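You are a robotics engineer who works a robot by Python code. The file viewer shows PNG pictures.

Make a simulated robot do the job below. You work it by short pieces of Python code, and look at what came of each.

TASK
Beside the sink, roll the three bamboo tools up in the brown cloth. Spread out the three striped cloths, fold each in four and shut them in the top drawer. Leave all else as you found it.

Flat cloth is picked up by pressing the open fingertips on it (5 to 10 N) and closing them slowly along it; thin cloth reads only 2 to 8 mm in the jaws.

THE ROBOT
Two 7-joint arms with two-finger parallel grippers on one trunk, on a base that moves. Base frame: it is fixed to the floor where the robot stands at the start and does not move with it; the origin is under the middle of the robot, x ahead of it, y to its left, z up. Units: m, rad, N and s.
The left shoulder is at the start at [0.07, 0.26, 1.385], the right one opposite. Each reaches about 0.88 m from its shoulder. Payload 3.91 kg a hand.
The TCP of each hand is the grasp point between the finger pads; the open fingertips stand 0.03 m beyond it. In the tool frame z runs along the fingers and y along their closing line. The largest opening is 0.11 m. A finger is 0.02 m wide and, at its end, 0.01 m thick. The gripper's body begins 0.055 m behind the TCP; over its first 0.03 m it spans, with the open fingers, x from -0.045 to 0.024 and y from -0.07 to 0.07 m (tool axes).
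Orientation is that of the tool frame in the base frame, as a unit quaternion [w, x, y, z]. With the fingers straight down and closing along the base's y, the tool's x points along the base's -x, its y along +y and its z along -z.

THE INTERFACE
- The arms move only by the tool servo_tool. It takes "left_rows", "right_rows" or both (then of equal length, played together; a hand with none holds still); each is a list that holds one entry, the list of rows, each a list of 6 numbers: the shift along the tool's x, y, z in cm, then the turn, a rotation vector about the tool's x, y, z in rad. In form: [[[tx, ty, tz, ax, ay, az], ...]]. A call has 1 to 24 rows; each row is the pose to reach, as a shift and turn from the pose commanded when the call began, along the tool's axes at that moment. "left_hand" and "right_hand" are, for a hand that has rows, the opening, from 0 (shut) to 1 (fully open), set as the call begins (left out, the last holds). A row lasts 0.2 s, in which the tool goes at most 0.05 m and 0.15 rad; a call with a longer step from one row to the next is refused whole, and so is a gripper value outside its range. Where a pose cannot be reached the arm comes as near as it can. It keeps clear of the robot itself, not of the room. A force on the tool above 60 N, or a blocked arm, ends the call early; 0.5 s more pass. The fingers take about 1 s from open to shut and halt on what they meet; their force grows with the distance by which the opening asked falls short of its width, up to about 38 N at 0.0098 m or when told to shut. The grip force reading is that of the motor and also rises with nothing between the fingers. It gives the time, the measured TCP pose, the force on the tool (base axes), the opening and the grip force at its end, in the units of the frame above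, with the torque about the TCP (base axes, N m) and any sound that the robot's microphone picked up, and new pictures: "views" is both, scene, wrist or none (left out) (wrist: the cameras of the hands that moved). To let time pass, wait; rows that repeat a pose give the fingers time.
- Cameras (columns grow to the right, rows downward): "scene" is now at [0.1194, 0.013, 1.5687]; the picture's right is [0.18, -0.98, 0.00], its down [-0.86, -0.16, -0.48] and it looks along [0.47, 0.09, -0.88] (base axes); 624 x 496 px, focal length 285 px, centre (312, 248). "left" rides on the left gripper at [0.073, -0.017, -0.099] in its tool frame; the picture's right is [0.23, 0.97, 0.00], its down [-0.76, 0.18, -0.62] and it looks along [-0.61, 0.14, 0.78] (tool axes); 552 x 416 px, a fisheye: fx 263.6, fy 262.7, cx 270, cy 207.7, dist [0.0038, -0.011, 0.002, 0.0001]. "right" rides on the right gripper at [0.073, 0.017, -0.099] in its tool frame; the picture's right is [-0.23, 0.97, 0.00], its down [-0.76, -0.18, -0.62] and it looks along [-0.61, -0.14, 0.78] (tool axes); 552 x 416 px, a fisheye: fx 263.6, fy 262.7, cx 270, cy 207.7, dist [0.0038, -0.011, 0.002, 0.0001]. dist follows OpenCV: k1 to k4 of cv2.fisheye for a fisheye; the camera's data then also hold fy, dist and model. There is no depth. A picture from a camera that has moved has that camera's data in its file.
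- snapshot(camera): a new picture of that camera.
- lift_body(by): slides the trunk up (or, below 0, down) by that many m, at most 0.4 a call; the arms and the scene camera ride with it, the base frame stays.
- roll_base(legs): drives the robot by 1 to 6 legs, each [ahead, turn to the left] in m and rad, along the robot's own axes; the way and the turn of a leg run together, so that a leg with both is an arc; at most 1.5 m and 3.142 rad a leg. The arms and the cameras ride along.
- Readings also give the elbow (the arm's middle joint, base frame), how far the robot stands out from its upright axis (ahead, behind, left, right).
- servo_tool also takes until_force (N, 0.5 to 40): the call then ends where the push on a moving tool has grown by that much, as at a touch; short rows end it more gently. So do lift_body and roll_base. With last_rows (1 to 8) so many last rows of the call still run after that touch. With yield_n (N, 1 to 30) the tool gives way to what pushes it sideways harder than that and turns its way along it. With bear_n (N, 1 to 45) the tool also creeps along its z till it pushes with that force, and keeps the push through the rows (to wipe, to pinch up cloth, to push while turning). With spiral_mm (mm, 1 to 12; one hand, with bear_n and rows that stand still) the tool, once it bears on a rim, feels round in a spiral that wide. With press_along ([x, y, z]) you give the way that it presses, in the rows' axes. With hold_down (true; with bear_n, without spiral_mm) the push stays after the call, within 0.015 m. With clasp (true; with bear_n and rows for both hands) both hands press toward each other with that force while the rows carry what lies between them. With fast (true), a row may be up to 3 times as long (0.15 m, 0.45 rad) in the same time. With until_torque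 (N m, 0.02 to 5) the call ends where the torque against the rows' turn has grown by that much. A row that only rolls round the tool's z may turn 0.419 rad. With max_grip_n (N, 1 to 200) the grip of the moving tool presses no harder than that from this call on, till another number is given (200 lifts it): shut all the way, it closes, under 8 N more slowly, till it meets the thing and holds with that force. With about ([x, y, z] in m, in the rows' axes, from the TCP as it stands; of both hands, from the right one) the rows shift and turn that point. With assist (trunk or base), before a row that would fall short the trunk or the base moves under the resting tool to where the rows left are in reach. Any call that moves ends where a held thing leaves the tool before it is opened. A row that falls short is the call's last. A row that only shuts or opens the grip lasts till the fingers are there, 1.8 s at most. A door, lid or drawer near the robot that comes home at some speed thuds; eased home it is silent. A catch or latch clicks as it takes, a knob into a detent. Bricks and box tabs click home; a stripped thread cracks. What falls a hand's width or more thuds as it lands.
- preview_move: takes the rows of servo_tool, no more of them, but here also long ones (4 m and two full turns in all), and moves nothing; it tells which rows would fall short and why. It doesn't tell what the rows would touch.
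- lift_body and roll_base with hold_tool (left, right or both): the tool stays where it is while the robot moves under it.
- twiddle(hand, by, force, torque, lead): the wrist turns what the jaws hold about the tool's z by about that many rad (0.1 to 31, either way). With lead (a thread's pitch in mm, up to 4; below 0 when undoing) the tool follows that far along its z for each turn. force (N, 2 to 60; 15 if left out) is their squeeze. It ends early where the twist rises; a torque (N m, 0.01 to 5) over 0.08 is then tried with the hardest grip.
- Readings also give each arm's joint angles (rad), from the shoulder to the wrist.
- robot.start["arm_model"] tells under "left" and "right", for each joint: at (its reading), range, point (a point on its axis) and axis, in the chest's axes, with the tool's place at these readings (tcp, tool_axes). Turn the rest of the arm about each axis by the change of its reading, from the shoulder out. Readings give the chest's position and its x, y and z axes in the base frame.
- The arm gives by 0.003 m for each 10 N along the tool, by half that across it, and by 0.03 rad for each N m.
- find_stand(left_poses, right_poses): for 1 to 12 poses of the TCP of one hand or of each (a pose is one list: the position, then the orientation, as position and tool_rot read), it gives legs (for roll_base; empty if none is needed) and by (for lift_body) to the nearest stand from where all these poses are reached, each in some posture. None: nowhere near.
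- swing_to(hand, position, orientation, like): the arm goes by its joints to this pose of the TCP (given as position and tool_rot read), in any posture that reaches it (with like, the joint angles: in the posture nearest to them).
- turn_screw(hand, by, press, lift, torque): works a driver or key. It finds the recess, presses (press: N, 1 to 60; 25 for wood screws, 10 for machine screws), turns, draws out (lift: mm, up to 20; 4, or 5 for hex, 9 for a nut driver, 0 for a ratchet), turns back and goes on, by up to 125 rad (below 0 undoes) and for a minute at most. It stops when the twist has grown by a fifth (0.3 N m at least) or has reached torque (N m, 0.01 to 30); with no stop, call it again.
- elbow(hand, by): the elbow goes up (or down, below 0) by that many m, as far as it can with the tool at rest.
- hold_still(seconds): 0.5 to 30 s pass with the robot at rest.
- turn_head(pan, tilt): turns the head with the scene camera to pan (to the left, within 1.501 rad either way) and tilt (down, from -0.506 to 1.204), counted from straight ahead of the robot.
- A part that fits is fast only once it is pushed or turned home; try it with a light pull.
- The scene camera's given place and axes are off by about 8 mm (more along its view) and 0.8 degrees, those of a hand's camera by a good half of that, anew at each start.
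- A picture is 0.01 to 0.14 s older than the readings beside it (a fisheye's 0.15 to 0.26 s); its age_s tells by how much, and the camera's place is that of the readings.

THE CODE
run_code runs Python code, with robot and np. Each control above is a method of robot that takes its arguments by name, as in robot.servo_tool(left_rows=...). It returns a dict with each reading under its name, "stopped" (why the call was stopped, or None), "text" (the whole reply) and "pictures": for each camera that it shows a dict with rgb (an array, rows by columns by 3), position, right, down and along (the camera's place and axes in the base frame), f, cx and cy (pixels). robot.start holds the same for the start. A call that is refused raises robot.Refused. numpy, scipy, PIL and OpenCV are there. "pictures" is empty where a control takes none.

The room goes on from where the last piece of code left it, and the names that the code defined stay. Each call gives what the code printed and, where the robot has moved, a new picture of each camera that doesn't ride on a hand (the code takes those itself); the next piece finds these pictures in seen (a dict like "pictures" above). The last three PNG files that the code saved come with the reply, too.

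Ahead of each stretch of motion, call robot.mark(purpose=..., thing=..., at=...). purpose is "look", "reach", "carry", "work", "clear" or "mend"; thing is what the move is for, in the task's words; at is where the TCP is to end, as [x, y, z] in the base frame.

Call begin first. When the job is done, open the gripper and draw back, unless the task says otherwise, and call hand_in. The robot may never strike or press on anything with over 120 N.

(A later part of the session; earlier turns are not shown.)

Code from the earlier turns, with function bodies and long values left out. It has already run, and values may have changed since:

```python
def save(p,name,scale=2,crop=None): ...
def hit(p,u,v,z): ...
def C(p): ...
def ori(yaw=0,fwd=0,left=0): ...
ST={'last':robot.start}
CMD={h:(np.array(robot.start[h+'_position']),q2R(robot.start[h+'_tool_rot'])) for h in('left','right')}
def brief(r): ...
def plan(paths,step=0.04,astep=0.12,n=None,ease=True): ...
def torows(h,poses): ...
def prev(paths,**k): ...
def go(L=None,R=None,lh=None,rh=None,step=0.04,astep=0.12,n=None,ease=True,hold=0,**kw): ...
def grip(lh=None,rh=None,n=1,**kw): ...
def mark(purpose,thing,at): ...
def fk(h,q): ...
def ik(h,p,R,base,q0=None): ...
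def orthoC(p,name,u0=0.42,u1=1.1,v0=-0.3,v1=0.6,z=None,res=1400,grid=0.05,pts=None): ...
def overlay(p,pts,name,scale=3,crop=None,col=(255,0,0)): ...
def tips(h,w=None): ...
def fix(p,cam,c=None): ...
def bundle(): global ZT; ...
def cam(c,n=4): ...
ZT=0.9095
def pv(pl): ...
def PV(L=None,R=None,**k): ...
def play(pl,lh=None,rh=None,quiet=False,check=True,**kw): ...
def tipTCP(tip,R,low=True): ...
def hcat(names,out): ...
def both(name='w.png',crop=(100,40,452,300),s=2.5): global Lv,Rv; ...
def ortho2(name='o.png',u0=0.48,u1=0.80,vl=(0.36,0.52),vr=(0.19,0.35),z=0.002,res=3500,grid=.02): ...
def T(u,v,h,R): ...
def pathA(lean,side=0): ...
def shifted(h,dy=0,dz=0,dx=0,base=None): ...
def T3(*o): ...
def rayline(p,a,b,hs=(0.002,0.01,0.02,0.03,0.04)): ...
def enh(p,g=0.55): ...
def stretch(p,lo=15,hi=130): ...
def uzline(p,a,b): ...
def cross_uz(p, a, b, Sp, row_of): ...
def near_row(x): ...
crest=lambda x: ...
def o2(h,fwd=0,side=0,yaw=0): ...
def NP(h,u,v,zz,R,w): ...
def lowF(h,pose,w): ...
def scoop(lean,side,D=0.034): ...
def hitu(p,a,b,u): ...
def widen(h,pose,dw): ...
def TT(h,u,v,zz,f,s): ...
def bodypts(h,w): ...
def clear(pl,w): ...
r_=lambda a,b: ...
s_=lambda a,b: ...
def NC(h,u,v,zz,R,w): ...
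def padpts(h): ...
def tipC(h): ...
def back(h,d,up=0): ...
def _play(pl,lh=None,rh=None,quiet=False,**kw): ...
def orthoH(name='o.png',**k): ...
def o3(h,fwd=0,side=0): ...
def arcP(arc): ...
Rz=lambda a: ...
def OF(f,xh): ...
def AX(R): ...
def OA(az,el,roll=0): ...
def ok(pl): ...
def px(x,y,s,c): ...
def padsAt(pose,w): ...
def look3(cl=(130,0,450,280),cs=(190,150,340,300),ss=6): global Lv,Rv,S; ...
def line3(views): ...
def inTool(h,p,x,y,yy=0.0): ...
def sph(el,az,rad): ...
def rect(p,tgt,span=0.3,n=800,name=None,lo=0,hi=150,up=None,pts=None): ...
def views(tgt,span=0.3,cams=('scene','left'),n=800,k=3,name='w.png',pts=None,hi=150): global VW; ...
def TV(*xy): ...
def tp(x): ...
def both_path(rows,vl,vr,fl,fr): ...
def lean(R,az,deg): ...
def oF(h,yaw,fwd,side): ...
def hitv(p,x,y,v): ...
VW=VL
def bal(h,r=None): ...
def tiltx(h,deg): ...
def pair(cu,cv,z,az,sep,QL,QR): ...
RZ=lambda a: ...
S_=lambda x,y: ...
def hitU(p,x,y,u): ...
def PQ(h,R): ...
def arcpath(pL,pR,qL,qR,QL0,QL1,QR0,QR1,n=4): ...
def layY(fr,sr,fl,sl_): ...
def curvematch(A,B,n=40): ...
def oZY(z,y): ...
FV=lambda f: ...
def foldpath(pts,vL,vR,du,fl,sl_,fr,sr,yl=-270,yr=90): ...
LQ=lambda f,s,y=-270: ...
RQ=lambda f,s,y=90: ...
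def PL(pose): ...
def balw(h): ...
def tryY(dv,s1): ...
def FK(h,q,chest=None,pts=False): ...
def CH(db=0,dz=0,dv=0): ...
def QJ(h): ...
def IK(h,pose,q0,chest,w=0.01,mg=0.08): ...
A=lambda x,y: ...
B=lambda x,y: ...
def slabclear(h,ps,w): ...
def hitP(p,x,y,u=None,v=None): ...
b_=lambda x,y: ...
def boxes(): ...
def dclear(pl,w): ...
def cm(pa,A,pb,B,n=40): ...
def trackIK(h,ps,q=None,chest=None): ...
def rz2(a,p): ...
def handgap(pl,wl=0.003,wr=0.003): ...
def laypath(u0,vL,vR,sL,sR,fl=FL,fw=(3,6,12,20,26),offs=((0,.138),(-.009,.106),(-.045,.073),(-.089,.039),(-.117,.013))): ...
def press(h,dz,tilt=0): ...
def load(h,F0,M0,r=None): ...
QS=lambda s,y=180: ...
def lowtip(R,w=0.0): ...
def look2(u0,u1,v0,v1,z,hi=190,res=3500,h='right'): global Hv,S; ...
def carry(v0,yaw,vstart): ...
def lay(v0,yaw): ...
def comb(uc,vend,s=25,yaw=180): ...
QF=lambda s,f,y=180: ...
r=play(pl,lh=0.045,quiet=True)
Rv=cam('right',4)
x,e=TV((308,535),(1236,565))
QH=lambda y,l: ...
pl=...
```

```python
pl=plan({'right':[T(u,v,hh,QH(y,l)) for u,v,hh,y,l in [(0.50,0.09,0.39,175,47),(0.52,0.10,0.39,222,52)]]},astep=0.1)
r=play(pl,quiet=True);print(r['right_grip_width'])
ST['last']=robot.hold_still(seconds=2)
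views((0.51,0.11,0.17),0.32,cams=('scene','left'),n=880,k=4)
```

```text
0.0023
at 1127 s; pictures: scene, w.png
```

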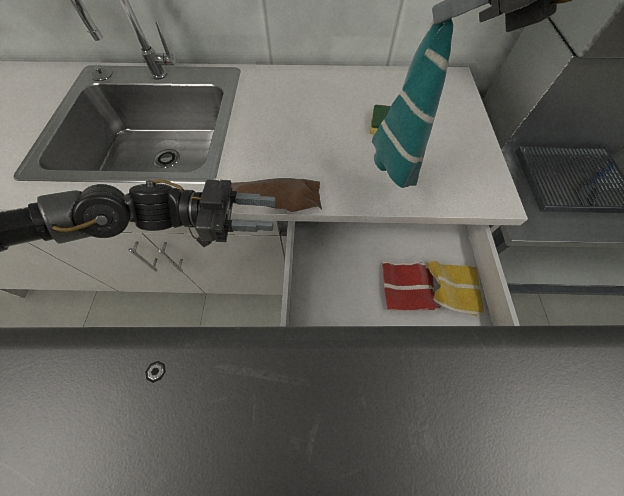

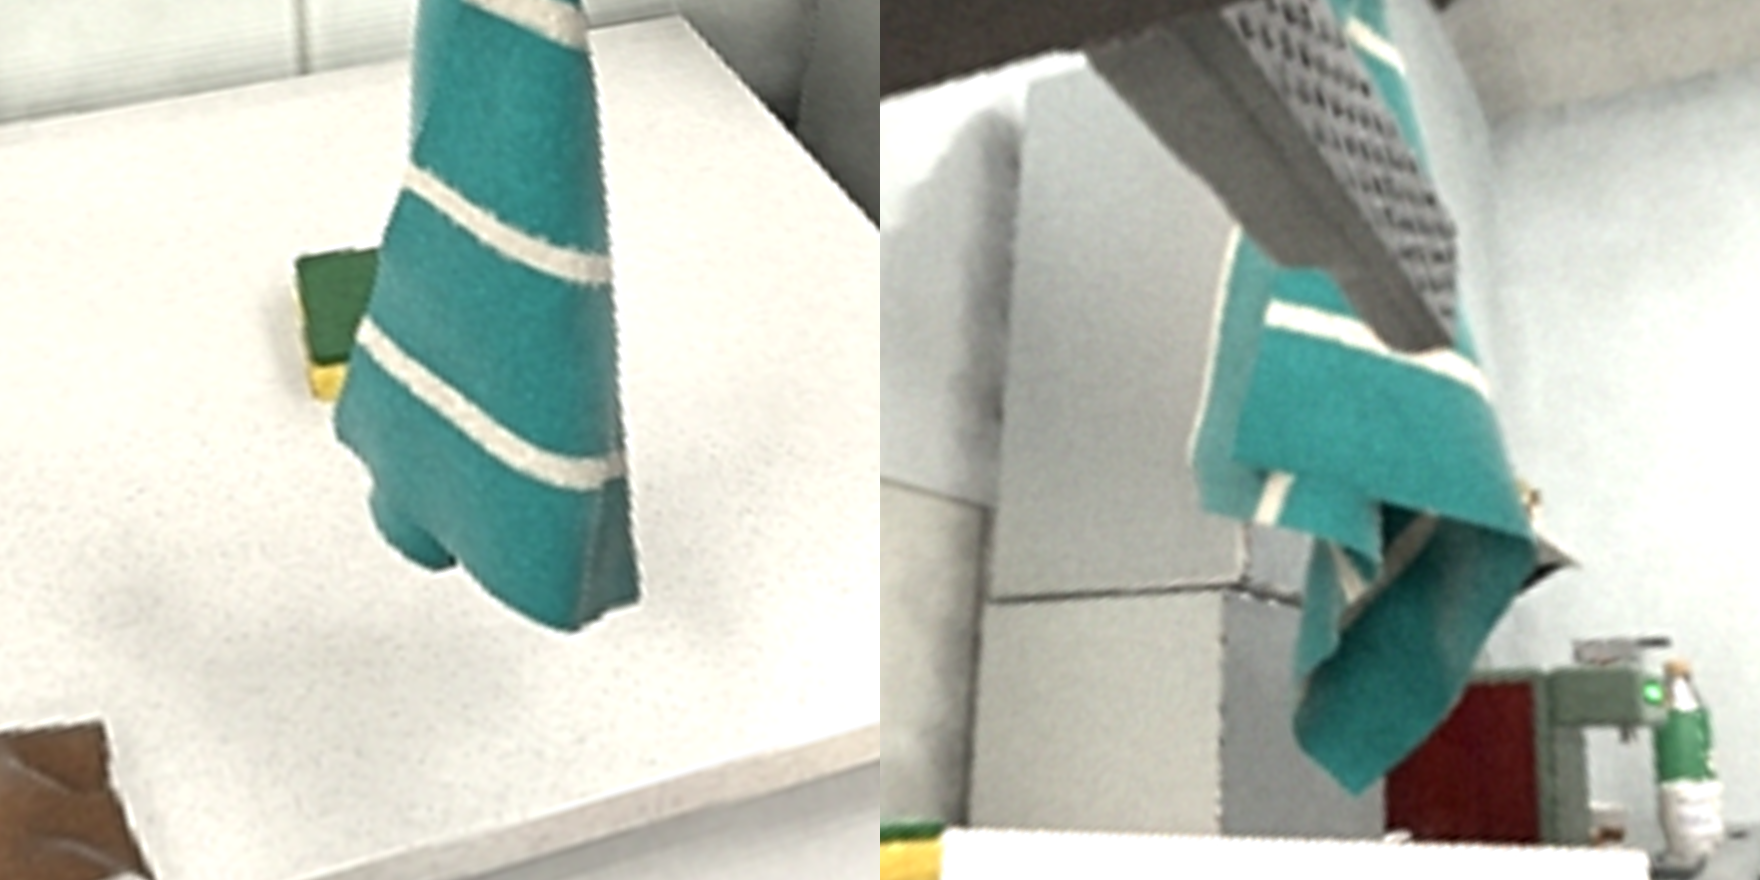

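```python
print('corner',TV((335,432),(1232,457)),'s3 end',TV((363,327),(1267,313)))
cm(VW['scene'],[(365,462),(410,515),(460,570),(520,610)],VW['left'],[(1232-880,457),(1300-880,478),(1380-880,500),(1450-880,516),(1530-880,537)])
cm(VW['scene'],[(420,377),(480,425)],VW['left'],[(1267-880,313),(1380-880,338),(1450-880,360),(1488-880,385)])
print([C(hit(VW['left'],1200-880,505,ZT+hh)).round(3) for hh in (0.11,0.12,0.13)])
```

```text
corner (array([0.5321, 0.1416, 0.1608]), [0.0032, 0.0032]) s3 end (array([0.5234, 0.1321, 0.2151]), [0.0025, 0.0025])
(365, 462) [382. 466.] (array([0.5211, 0.1352, 0.1561]), [0.0005, 0.0005])
(410, 515) [458. 489.] (array([0.4969, 0.1254, 0.1482]), [0.0005, 0.0005])
(460, 570) [535. 508.] (array([0.4724, 0.1149, 0.141 ]), [0.0003, 0.0003])
(520, 610) [612. 527.] (array([0.4507, 0.0992, 0.1359]), [0.0006, 0.0006])
(420, 377) [452. 327.] (array([0.5012, 0.12  , 0.2089]), [0.0002, 0.0002])
(480, 425) [527. 347.] (array([0.4775, 0.1061, 0.2028]), [0.0004, 0.0004])
[array([0.458, 0.288, 1.02 ]), array([0.483, 0.244, 1.03 ]), array([0.509, 0.199, 1.04 ])]
at 1127 s; pictures: none, as the robot has not moved
```

```python
pR=np.array([0.48,0.10,0.385]);cn=pR+rz2(60,np.array([0.5321,0.1416,0.1608])-tipC('right'));print(cn)
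pl=plan({'right':[T(*pR,QH(282,52))],'left':[T(cn[0],0.26,cn[2]+0.012,o2('left',0,85))]},astep=0.1)
print(len(pl['right']),pv(pl)['text'][:200],clear(pl,0.045))
r=play(pl,quiet=True);print(r['right_grip_width'])
ST['last']=robot.hold_still(seconds=2)
views(tuple(cn+[0,-0.02,0.01]),0.22,cams=('scene','left'),n=880,k=4)
```

```text
[0.45002334 0.13127891 0.1558    ]
12 every row is in reach {'right': (0.3771, 0.4019), 'left': (0.1319, 0.0738)}
0.0023
at 1132 s; pictures: scene, w.png
```

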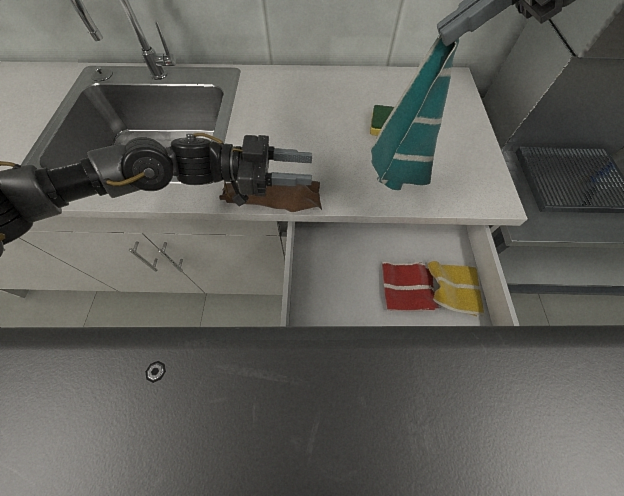

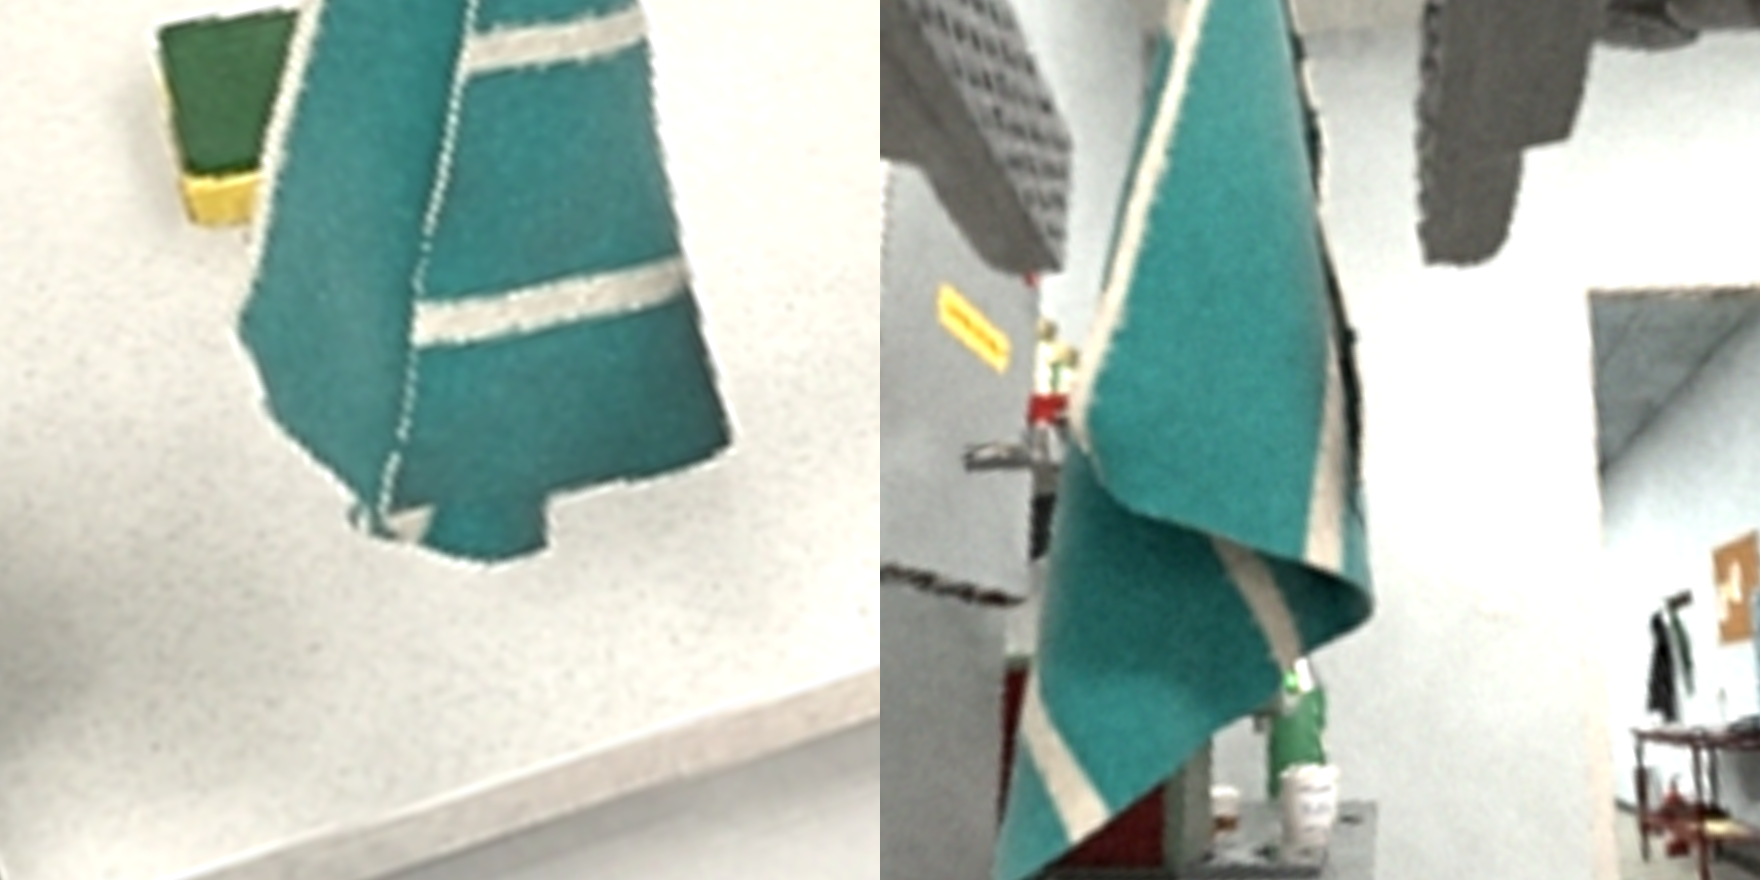

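```python
cm(VW['scene'],[(385,507),(413,330),(466,55)],VW['left'],[(1362-880,520),(1360-880,470),(1355-880,340),(1325-880,220),(1300-880,50)])
print('hem corner',TV((240,322),(1073,418)))
cm(VW['scene'],[(265,400),(310,455),(355,500),(410,540),(490,562)],VW['left'],[(1073-880,418),(1115-880,497),(1215-880,530),(1305-880,560),(1345-880,572),(1372-880,603),(1300-880,655)])
views((0.45,0.125,0.165),0.10,cams=('scene','left'),n=880,k=8)
```

```text
(385, 507) [480. 459.] (array([0.44  , 0.1294, 0.1576]), [0.0004, 0.0004])
(413, 330) [457. 266.] (array([0.4459, 0.1193, 0.209 ]), [0.0006, 0.0006])
(466, 55) [420.  50.] (array([0.456 , 0.103 , 0.2775]), [0.0001, 0.0001])
hem corner (array([0.5055, 0.145 , 0.1662]), [0.0023, 0.0023])
(265, 400) [226. 481.] (array([0.4954, 0.144 , 0.1499]), [0.0006, 0.0006])
(310, 455) [307. 521.] (array([0.4786, 0.137 , 0.1421]), [0.0001, 0.0001])
(355, 500) [375. 543.] (array([0.4637, 0.13  , 0.1375]), [0.0004, 0.0004])
(410, 540) [442. 565.] (array([0.4488, 0.1201, 0.1335]), [0.0003, 0.0003])
(490, 562) [468. 620.] (array([0.4436, 0.0997, 0.1218]), [0.0, 0.0])
at 1132 s; pictures: w.png
```

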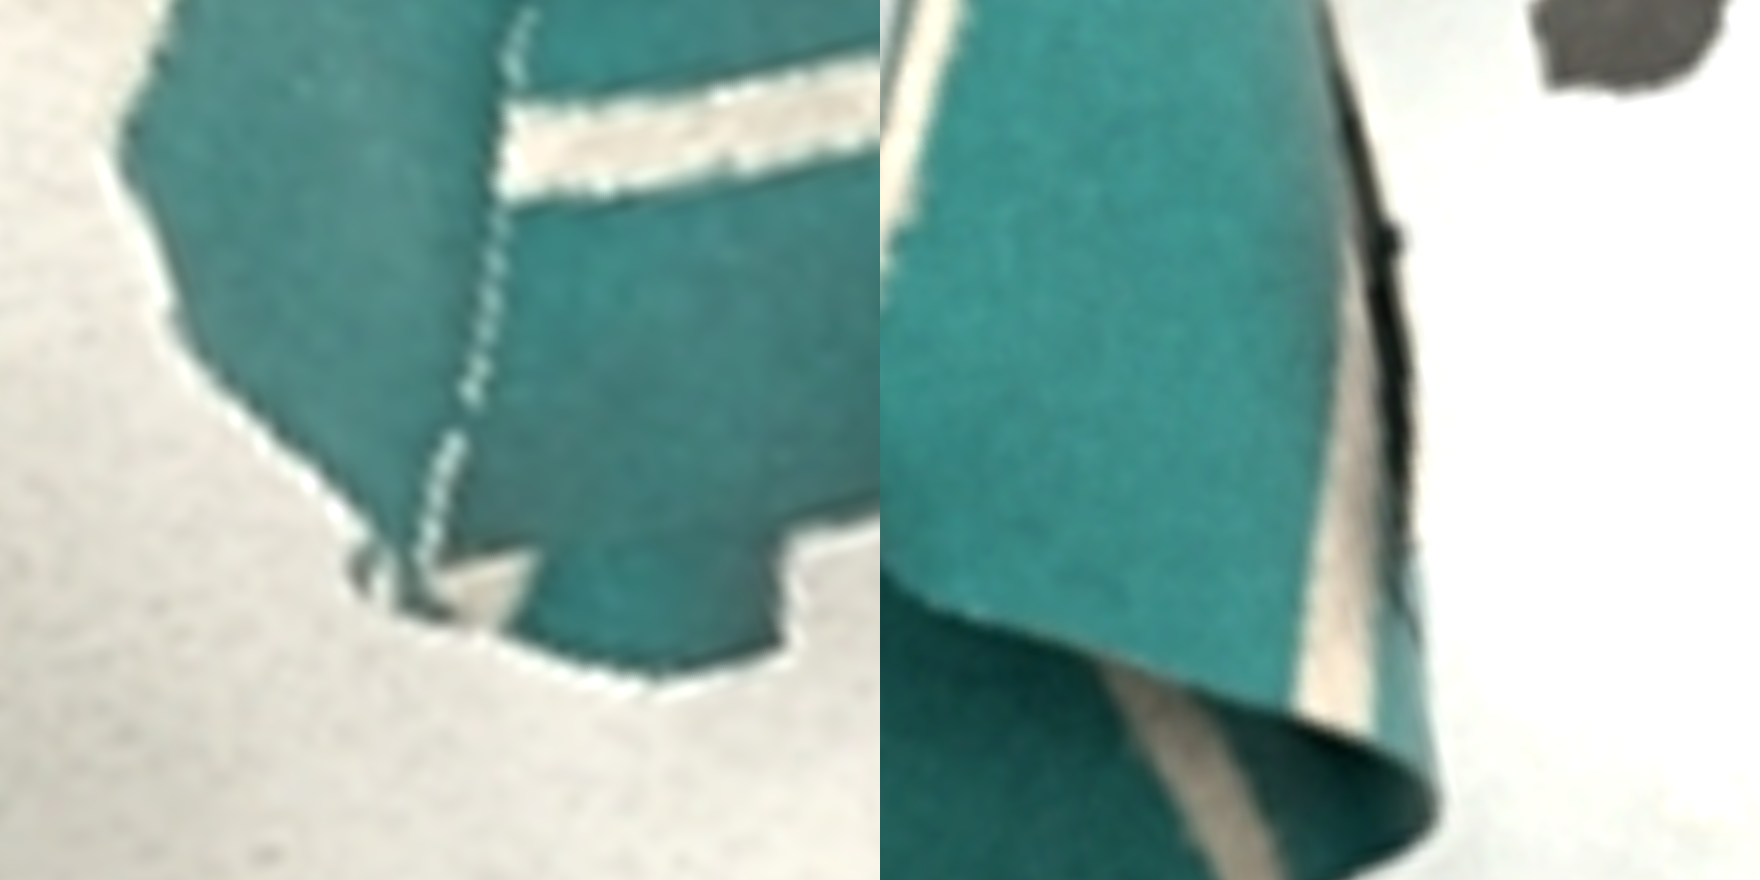

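```python
QG=o2('left',0,94)
L=[T(0.446,0.165,0.169,QG),T(0.441,0.130,0.169,QG),T(0.4345,0.109,0.169,QG)]
pl=plan({'left':L},step=0.016);print(len(pl['left']),clear(pl,0.024))
mark('reach','teal striped cloth, second corner',L[-1][0])
r=play(pl,lh=0.024,quiet=True,max_grip_n=22);print(r['left_grip_width'])
views((0.44,0.12,0.168),0.10,cams=('scene','left'),n=880,k=4)
```

```text
11 {'left': (0.1534, 0.0606)}
0.0236
at 1136 s; pictures: scene, w.png
```

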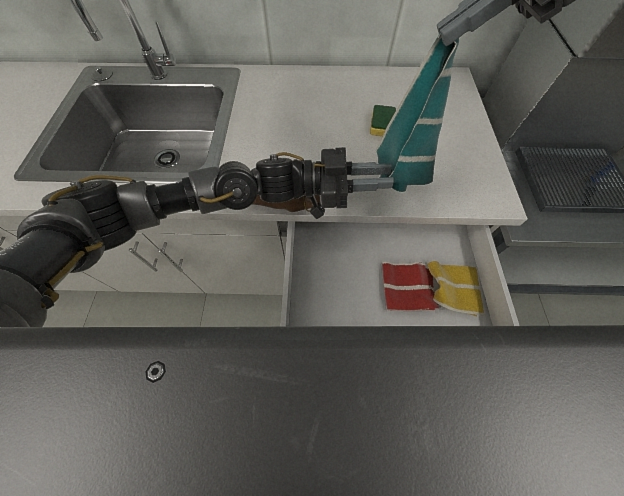

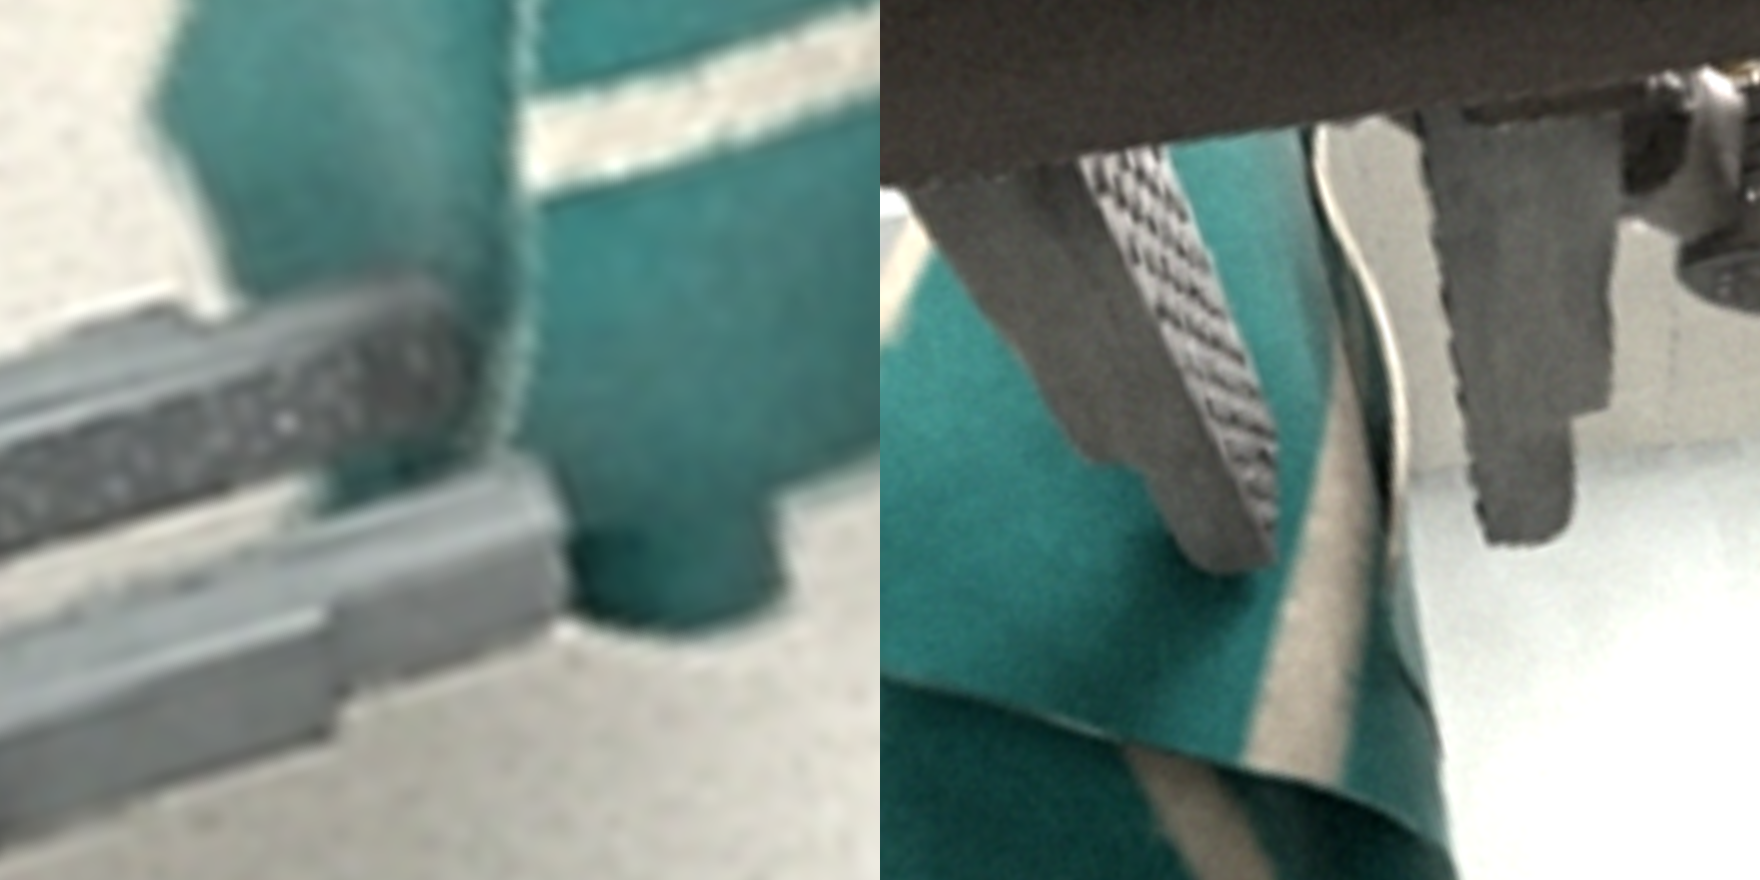

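```python
cm(VW['scene'],[(478,465),(505,380),(520,200)],VW['left'],[(1393-880,590),(1400-880,450),(1385-880,320),(1325-880,190),(1322-880,125)])
print(tipC('left'))
```

```text
(478, 465) [515. 406.] (array([0.4313, 0.1188, 0.1723]), [0.0002, 0.0002])
(505, 380) [508. 345.] (array([0.4322, 0.1153, 0.184 ]), [0.0002, 0.0002])
(520, 200) [469. 243.] (array([0.4376, 0.1117, 0.2052]), [0.0, 0.0])
[0.4345 0.109  0.169 ]
at 1136 s; pictures: none, as the robot has not moved
```

```python
r=play(plan({'left':[T(0.428,0.103,0.170,QG),T(0.426,0.095,0.170,QG)]},n=4,ease=False),quiet=True,check=False)
views((0.43,0.11,0.168),0.10,cams=('scene','left'),n=880,k=4)
```

```text
at 1138 s; pictures: scene, w.png
```

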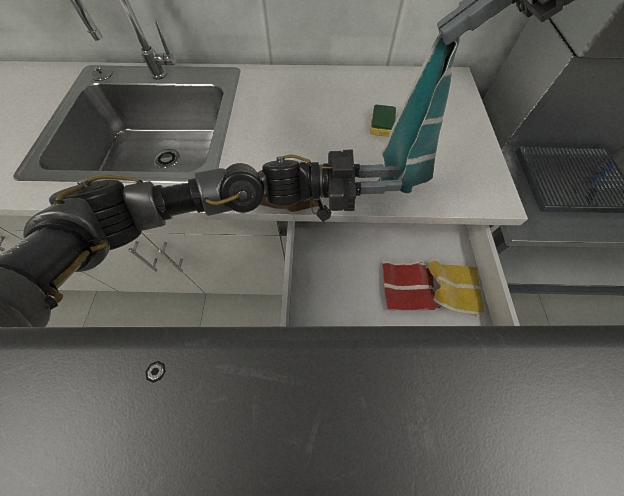

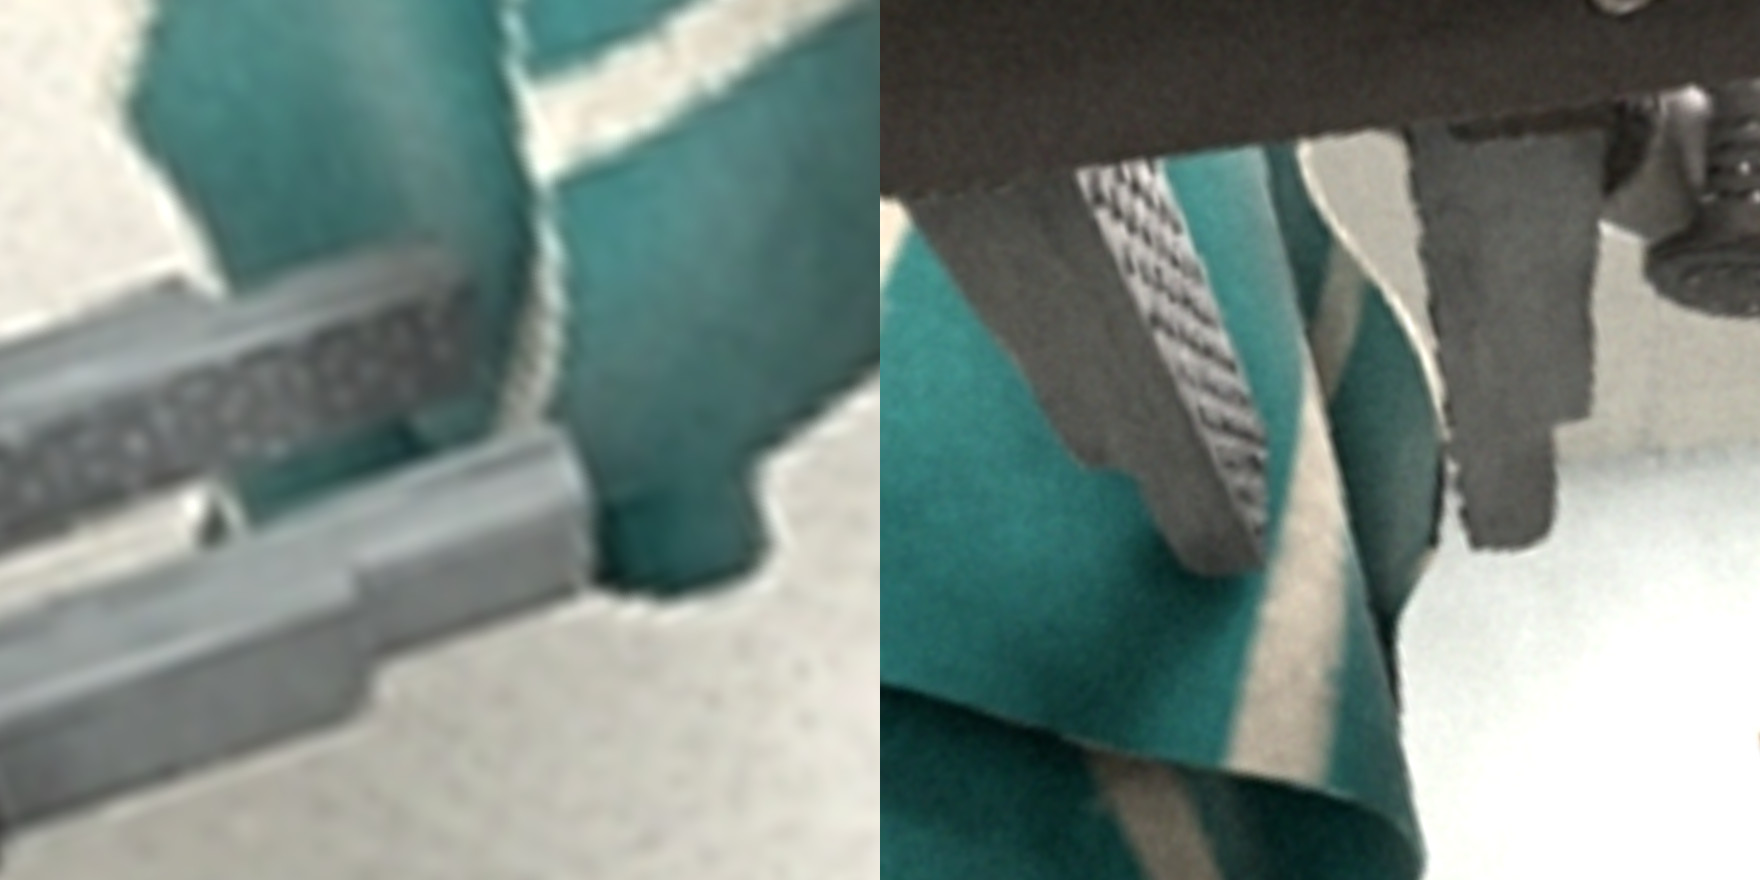

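```python
cm(VW['scene'],[(505,425),(535,340),(548,200)],VW['left'],[(1437-880,548),(1446-880,450),(1432-880,370),(1385-880,290),(1325-880,220),(1303-880,145)])
p=VW['left']
for hh in (0.16,0.163,0.166): print(hh,C(hit(p,1437-880,548,ZT+hh)).round(4))
print(tipC('left'))
```

```text
(505, 425) [545. 358.] (array([0.418 , 0.1068, 0.1808]), [0.0003, 0.0003])
(535, 340) [522. 319.] (array([0.4206, 0.1025, 0.1904]), [0.0, 0.0])
(548, 200) [475. 255.] (array([0.4267, 0.099 , 0.2053]), [0.0003, 0.0003])
0.16 [0.4183 0.0971 1.0695]
0.163 [0.4186 0.0917 1.0725]
0.166 [0.419  0.0863 1.0755]
[0.426 0.095 0.17 ]
at 1138 s; pictures: none, as the robot has not moved
```

```python
r=play({'left':[T(0.424,0.093,0.168,QG)]*6},lh=0.0,quiet=True,check=False,max_grip_n=28);print(r['left_grip_width'],r['left_grasp_force'])
views((0.43,0.10,0.168),0.12,cams=('scene','left'),n=880,k=4)
```

```text
0.0019 23.0
at 1141 s; pictures: scene, w.png
```

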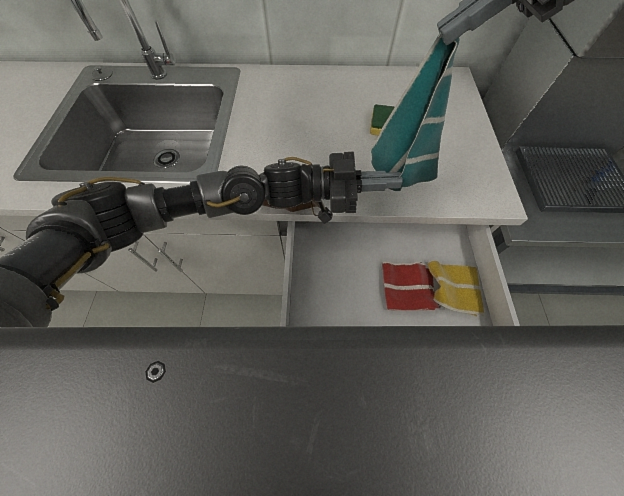

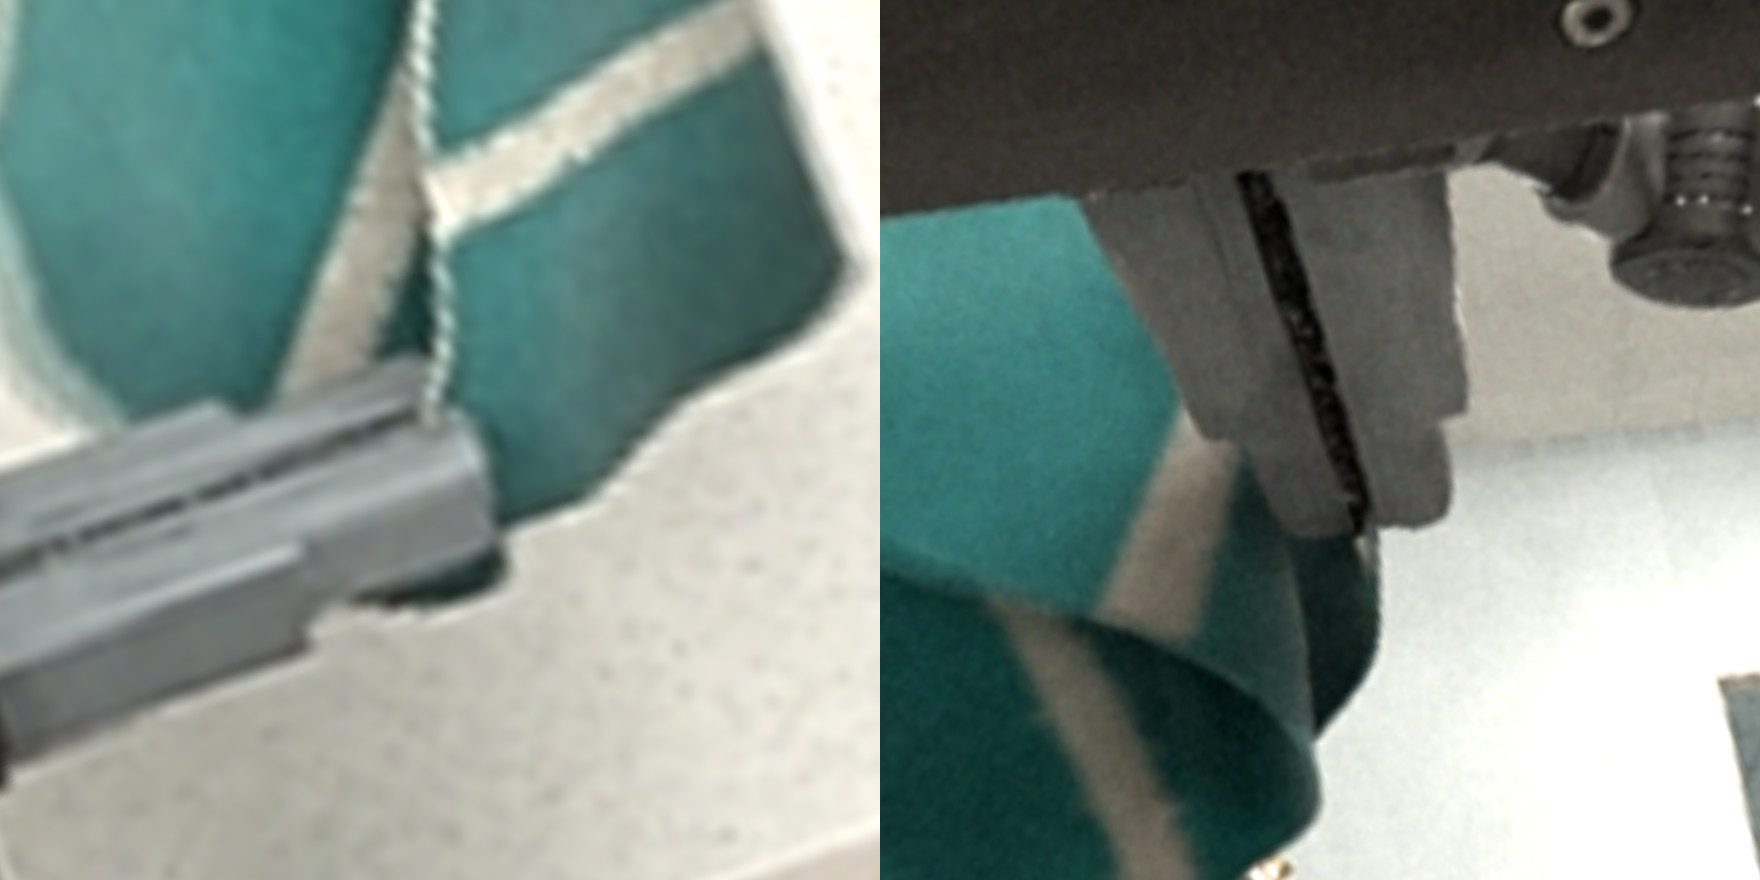

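```python
pL,pR=tipC('left'),tipC('right');print(np.linalg.norm(pL-pR))
qL,qR=np.array([0.42,0.195,0.30]),np.array([0.42,-0.02,0.30])
L,R=arcpath(pL,pR,qL,qR,CMD['left'][1],LQ(0,12,-90),ori(90),ori(90),n=6)
ys=[255,222,188,154,120,90];ls=[46,38,30,25,20,15]
R=[T(*tp(x),QH(y,l)) for x,y,l in zip(R,ys,ls)]
pl=plan({'left':L[:3],'right':R[:3]},step=0.025,astep=0.11,ease=True)
plall=plan({'left':L,'right':R},step=0.025,astep=0.11)
print(len(plall['left']),pv(pl)['text'][:200],handgap(plall),[round(np.linalg.norm(tp(a)-tp(b)),3) for a,b in zip(L,R)],[tp(x).round(2).tolist() for x in R])
print(np.array([x[0] for x in trackIK('right',plall['right'])])[::5].round(2),max(x[1] for x in trackIK('right',plall['right'])),max(x[1] for x in trackIK('left',plall['left'])))
```

```text
0.22421864329265762
33 every row is in reach 0.091 [0.223, 0.221, 0.22, 0.218, 0.216, 0.215] [[0.47, 0.07, 0.39], [0.47, 0.04, 0.38], [0.46, 0.02, 0.36], [0.44, -0.0, 0.35], [0.43, -0.02, 0.32], [0.42, -0.02, 0.3]]
[[ 2.23  0.81 -2.07  1.73 -0.51  0.95 -1.77]
 [ 2.39  0.95 -2.06  2.03 -0.68  0.49 -1.34]
 [ 2.54  0.88 -2.08  2.22 -0.9   0.2  -0.77]
 [ 2.6   0.68 -2.12  2.27 -1.09  0.16 -0.16]
 [ 2.59  0.5  -2.16  2.24 -1.21  0.25  0.39]
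 [ 2.53  0.4  -2.2   2.14 -1.28  0.4   0.83]
 [ 2.45  0.4  -2.22  2.05 -1.32  0.53  1.26]] 7.318659501324266e-07 4.76665177087222e-07
at 1142 s; pictures: scene
```

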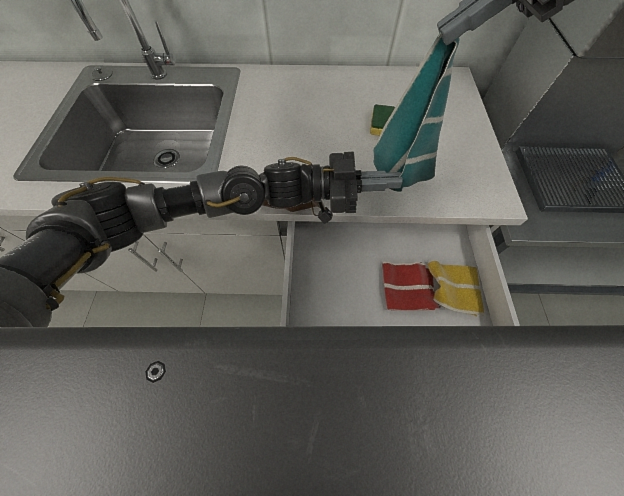

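```python
L2=[]
for a,b in zip(L,R):
    pa,pb=tp(a),tp(b);d=pb-pa;n_=np.linalg.norm(d);L2.append(T(*(pa+d/n_*(n_-0.208)),a[1]))
plall=plan({'left':L2,'right':R},step=0.025,astep=0.11);N=len(plall['left'])
mark('work','teal striped cloth, opening it between both hands',L2[-1][0])
r=play({h:plall[h][:N//2] for h in plall},quiet=True);print(r['left_grip_width'],r['right_grip_width'])
if r['left_grip_width']>0.001:
    r=play({h:plall[h][N//2:] for h in plall},quiet=True);print(r['left_grip_width'],r['right_grip_width'])
views((0.42,0.08,0.19),0.36,cams=('scene','right'),n=880,k=4)
```

```text
0.0019 0.0023
0.0019 0.0027
at 1151 s; pictures: scene, w.png
```

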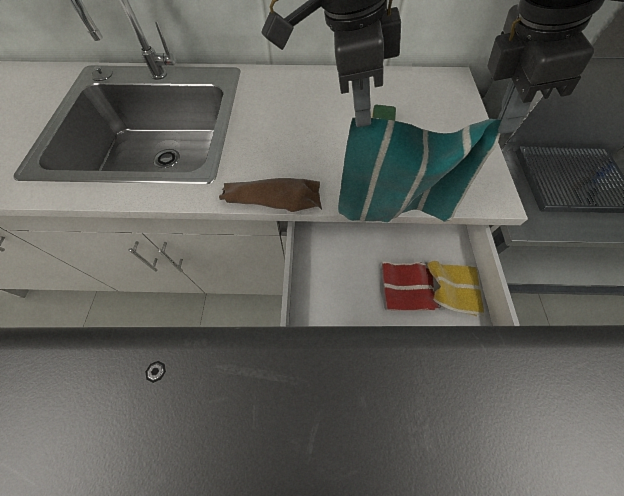

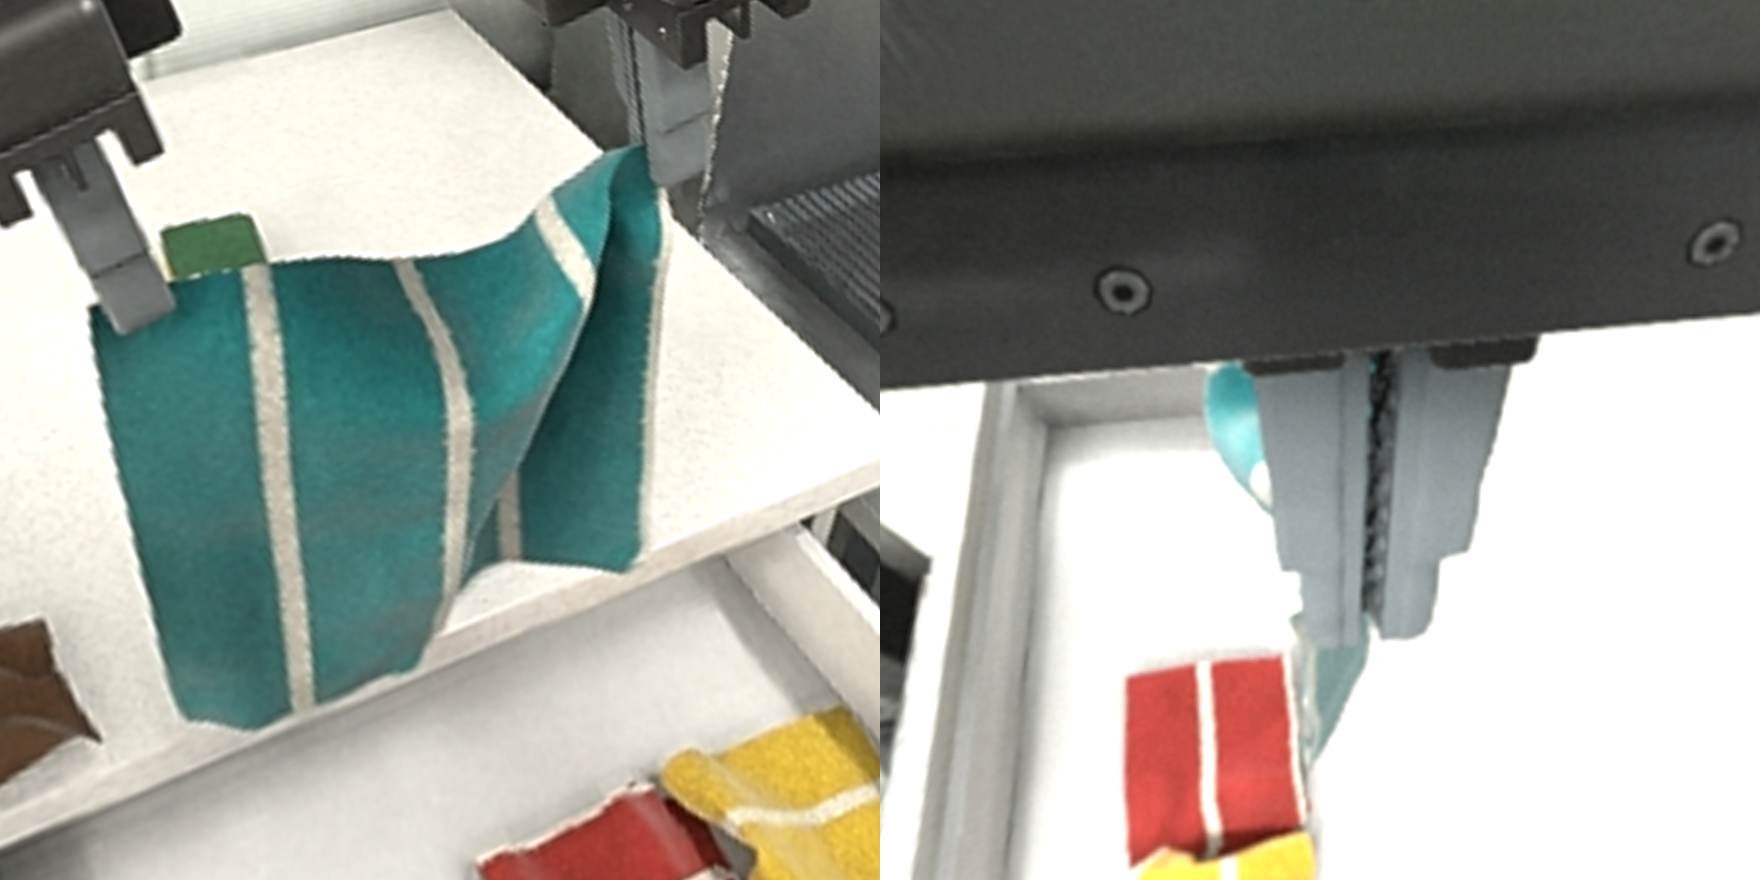

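```python
print(tipC('left'),tipC('right'))
pl=plan({'left':[T(0.42,0.195,0.22,LQ(3,10,-90))],'right':[T(0.42,-0.037,0.22,FV(3)*QH(90,20))]},step=0.018)
r=play(pl,quiet=True);print(r['left_grip_width'],r['right_grip_width'],r['left_contact_force'],r['right_contact_force'])
views((0.42,0.08,0.11),0.36,cams=('scene','left'),n=880,k=4)
```

```text
[0.42  0.188 0.3  ] [ 0.42 -0.02  0.3 ]
0.0019 0.0027 [1.0, 0.3, 0.1] [0.9, 1.9, 0.2]
at 1153 s; pictures: scene, w.png
```

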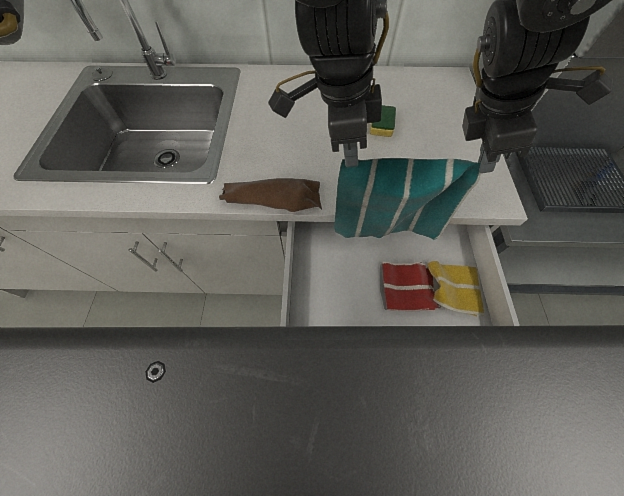

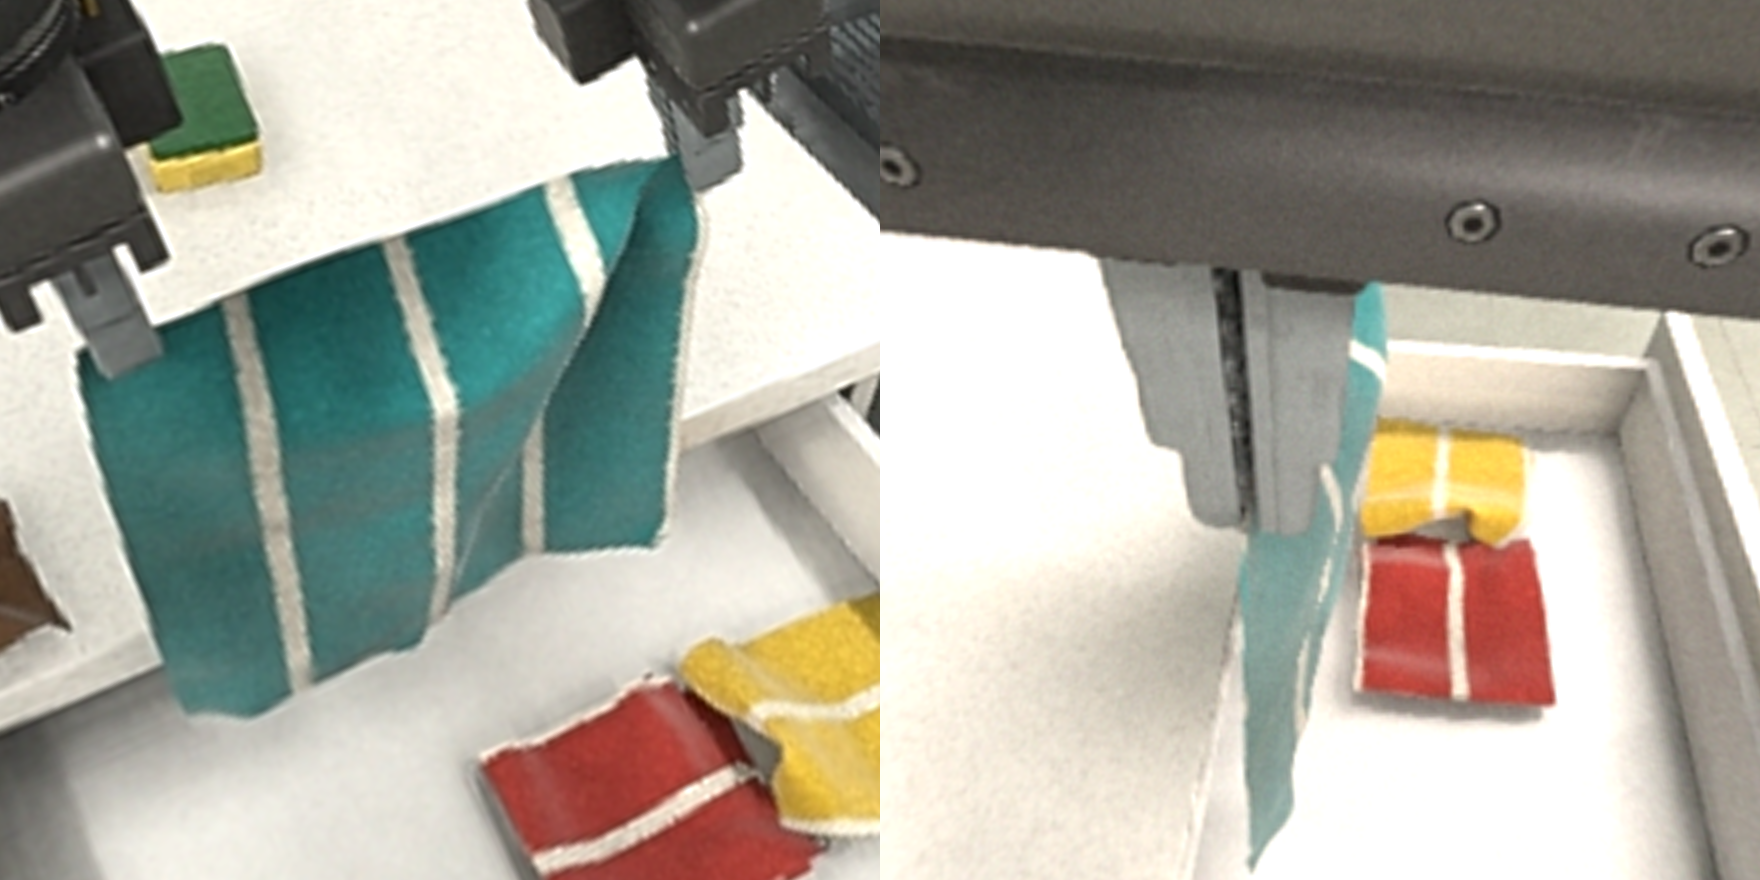

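```python
p=VW['scene']
for x,y in [(78,350),(233,297),(395,240),(557,183),(680,155),(700,225),(190,712),(302,688),(438,615),(535,552),(660,543)]:
    print((x,y),hitP(p,x,y,u=0.42)-[0,0,ZT])
print(tipC('left'),tipC('right'))
Rv=cam('right',4);save(stretch(Rv,0,150),'b.png',3,(150,40,400,290))
```

```text
(78, 350) [0.42   0.211  0.2265]
(233, 297) [0.42   0.157  0.2265]
(395, 240) [0.42   0.097  0.2275]
(557, 183) [0.42   0.033  0.2285]
(680, 155) [ 0.42   -0.019   0.2225]
(700, 225) [ 0.42   -0.034   0.1815]
(190, 712) [ 0.42    0.205  -0.0145]
(302, 688) [ 0.42    0.152  -0.0335]
(438, 615) [ 0.42    0.081  -0.0195]
(535, 552) [ 0.42    0.03   -0.0005]
(660, 543) [ 0.42   -0.045  -0.0395]
[0.42  0.195 0.22 ] [ 0.42  -0.037  0.22 ]
at 1153 s; pictures: b.png
```

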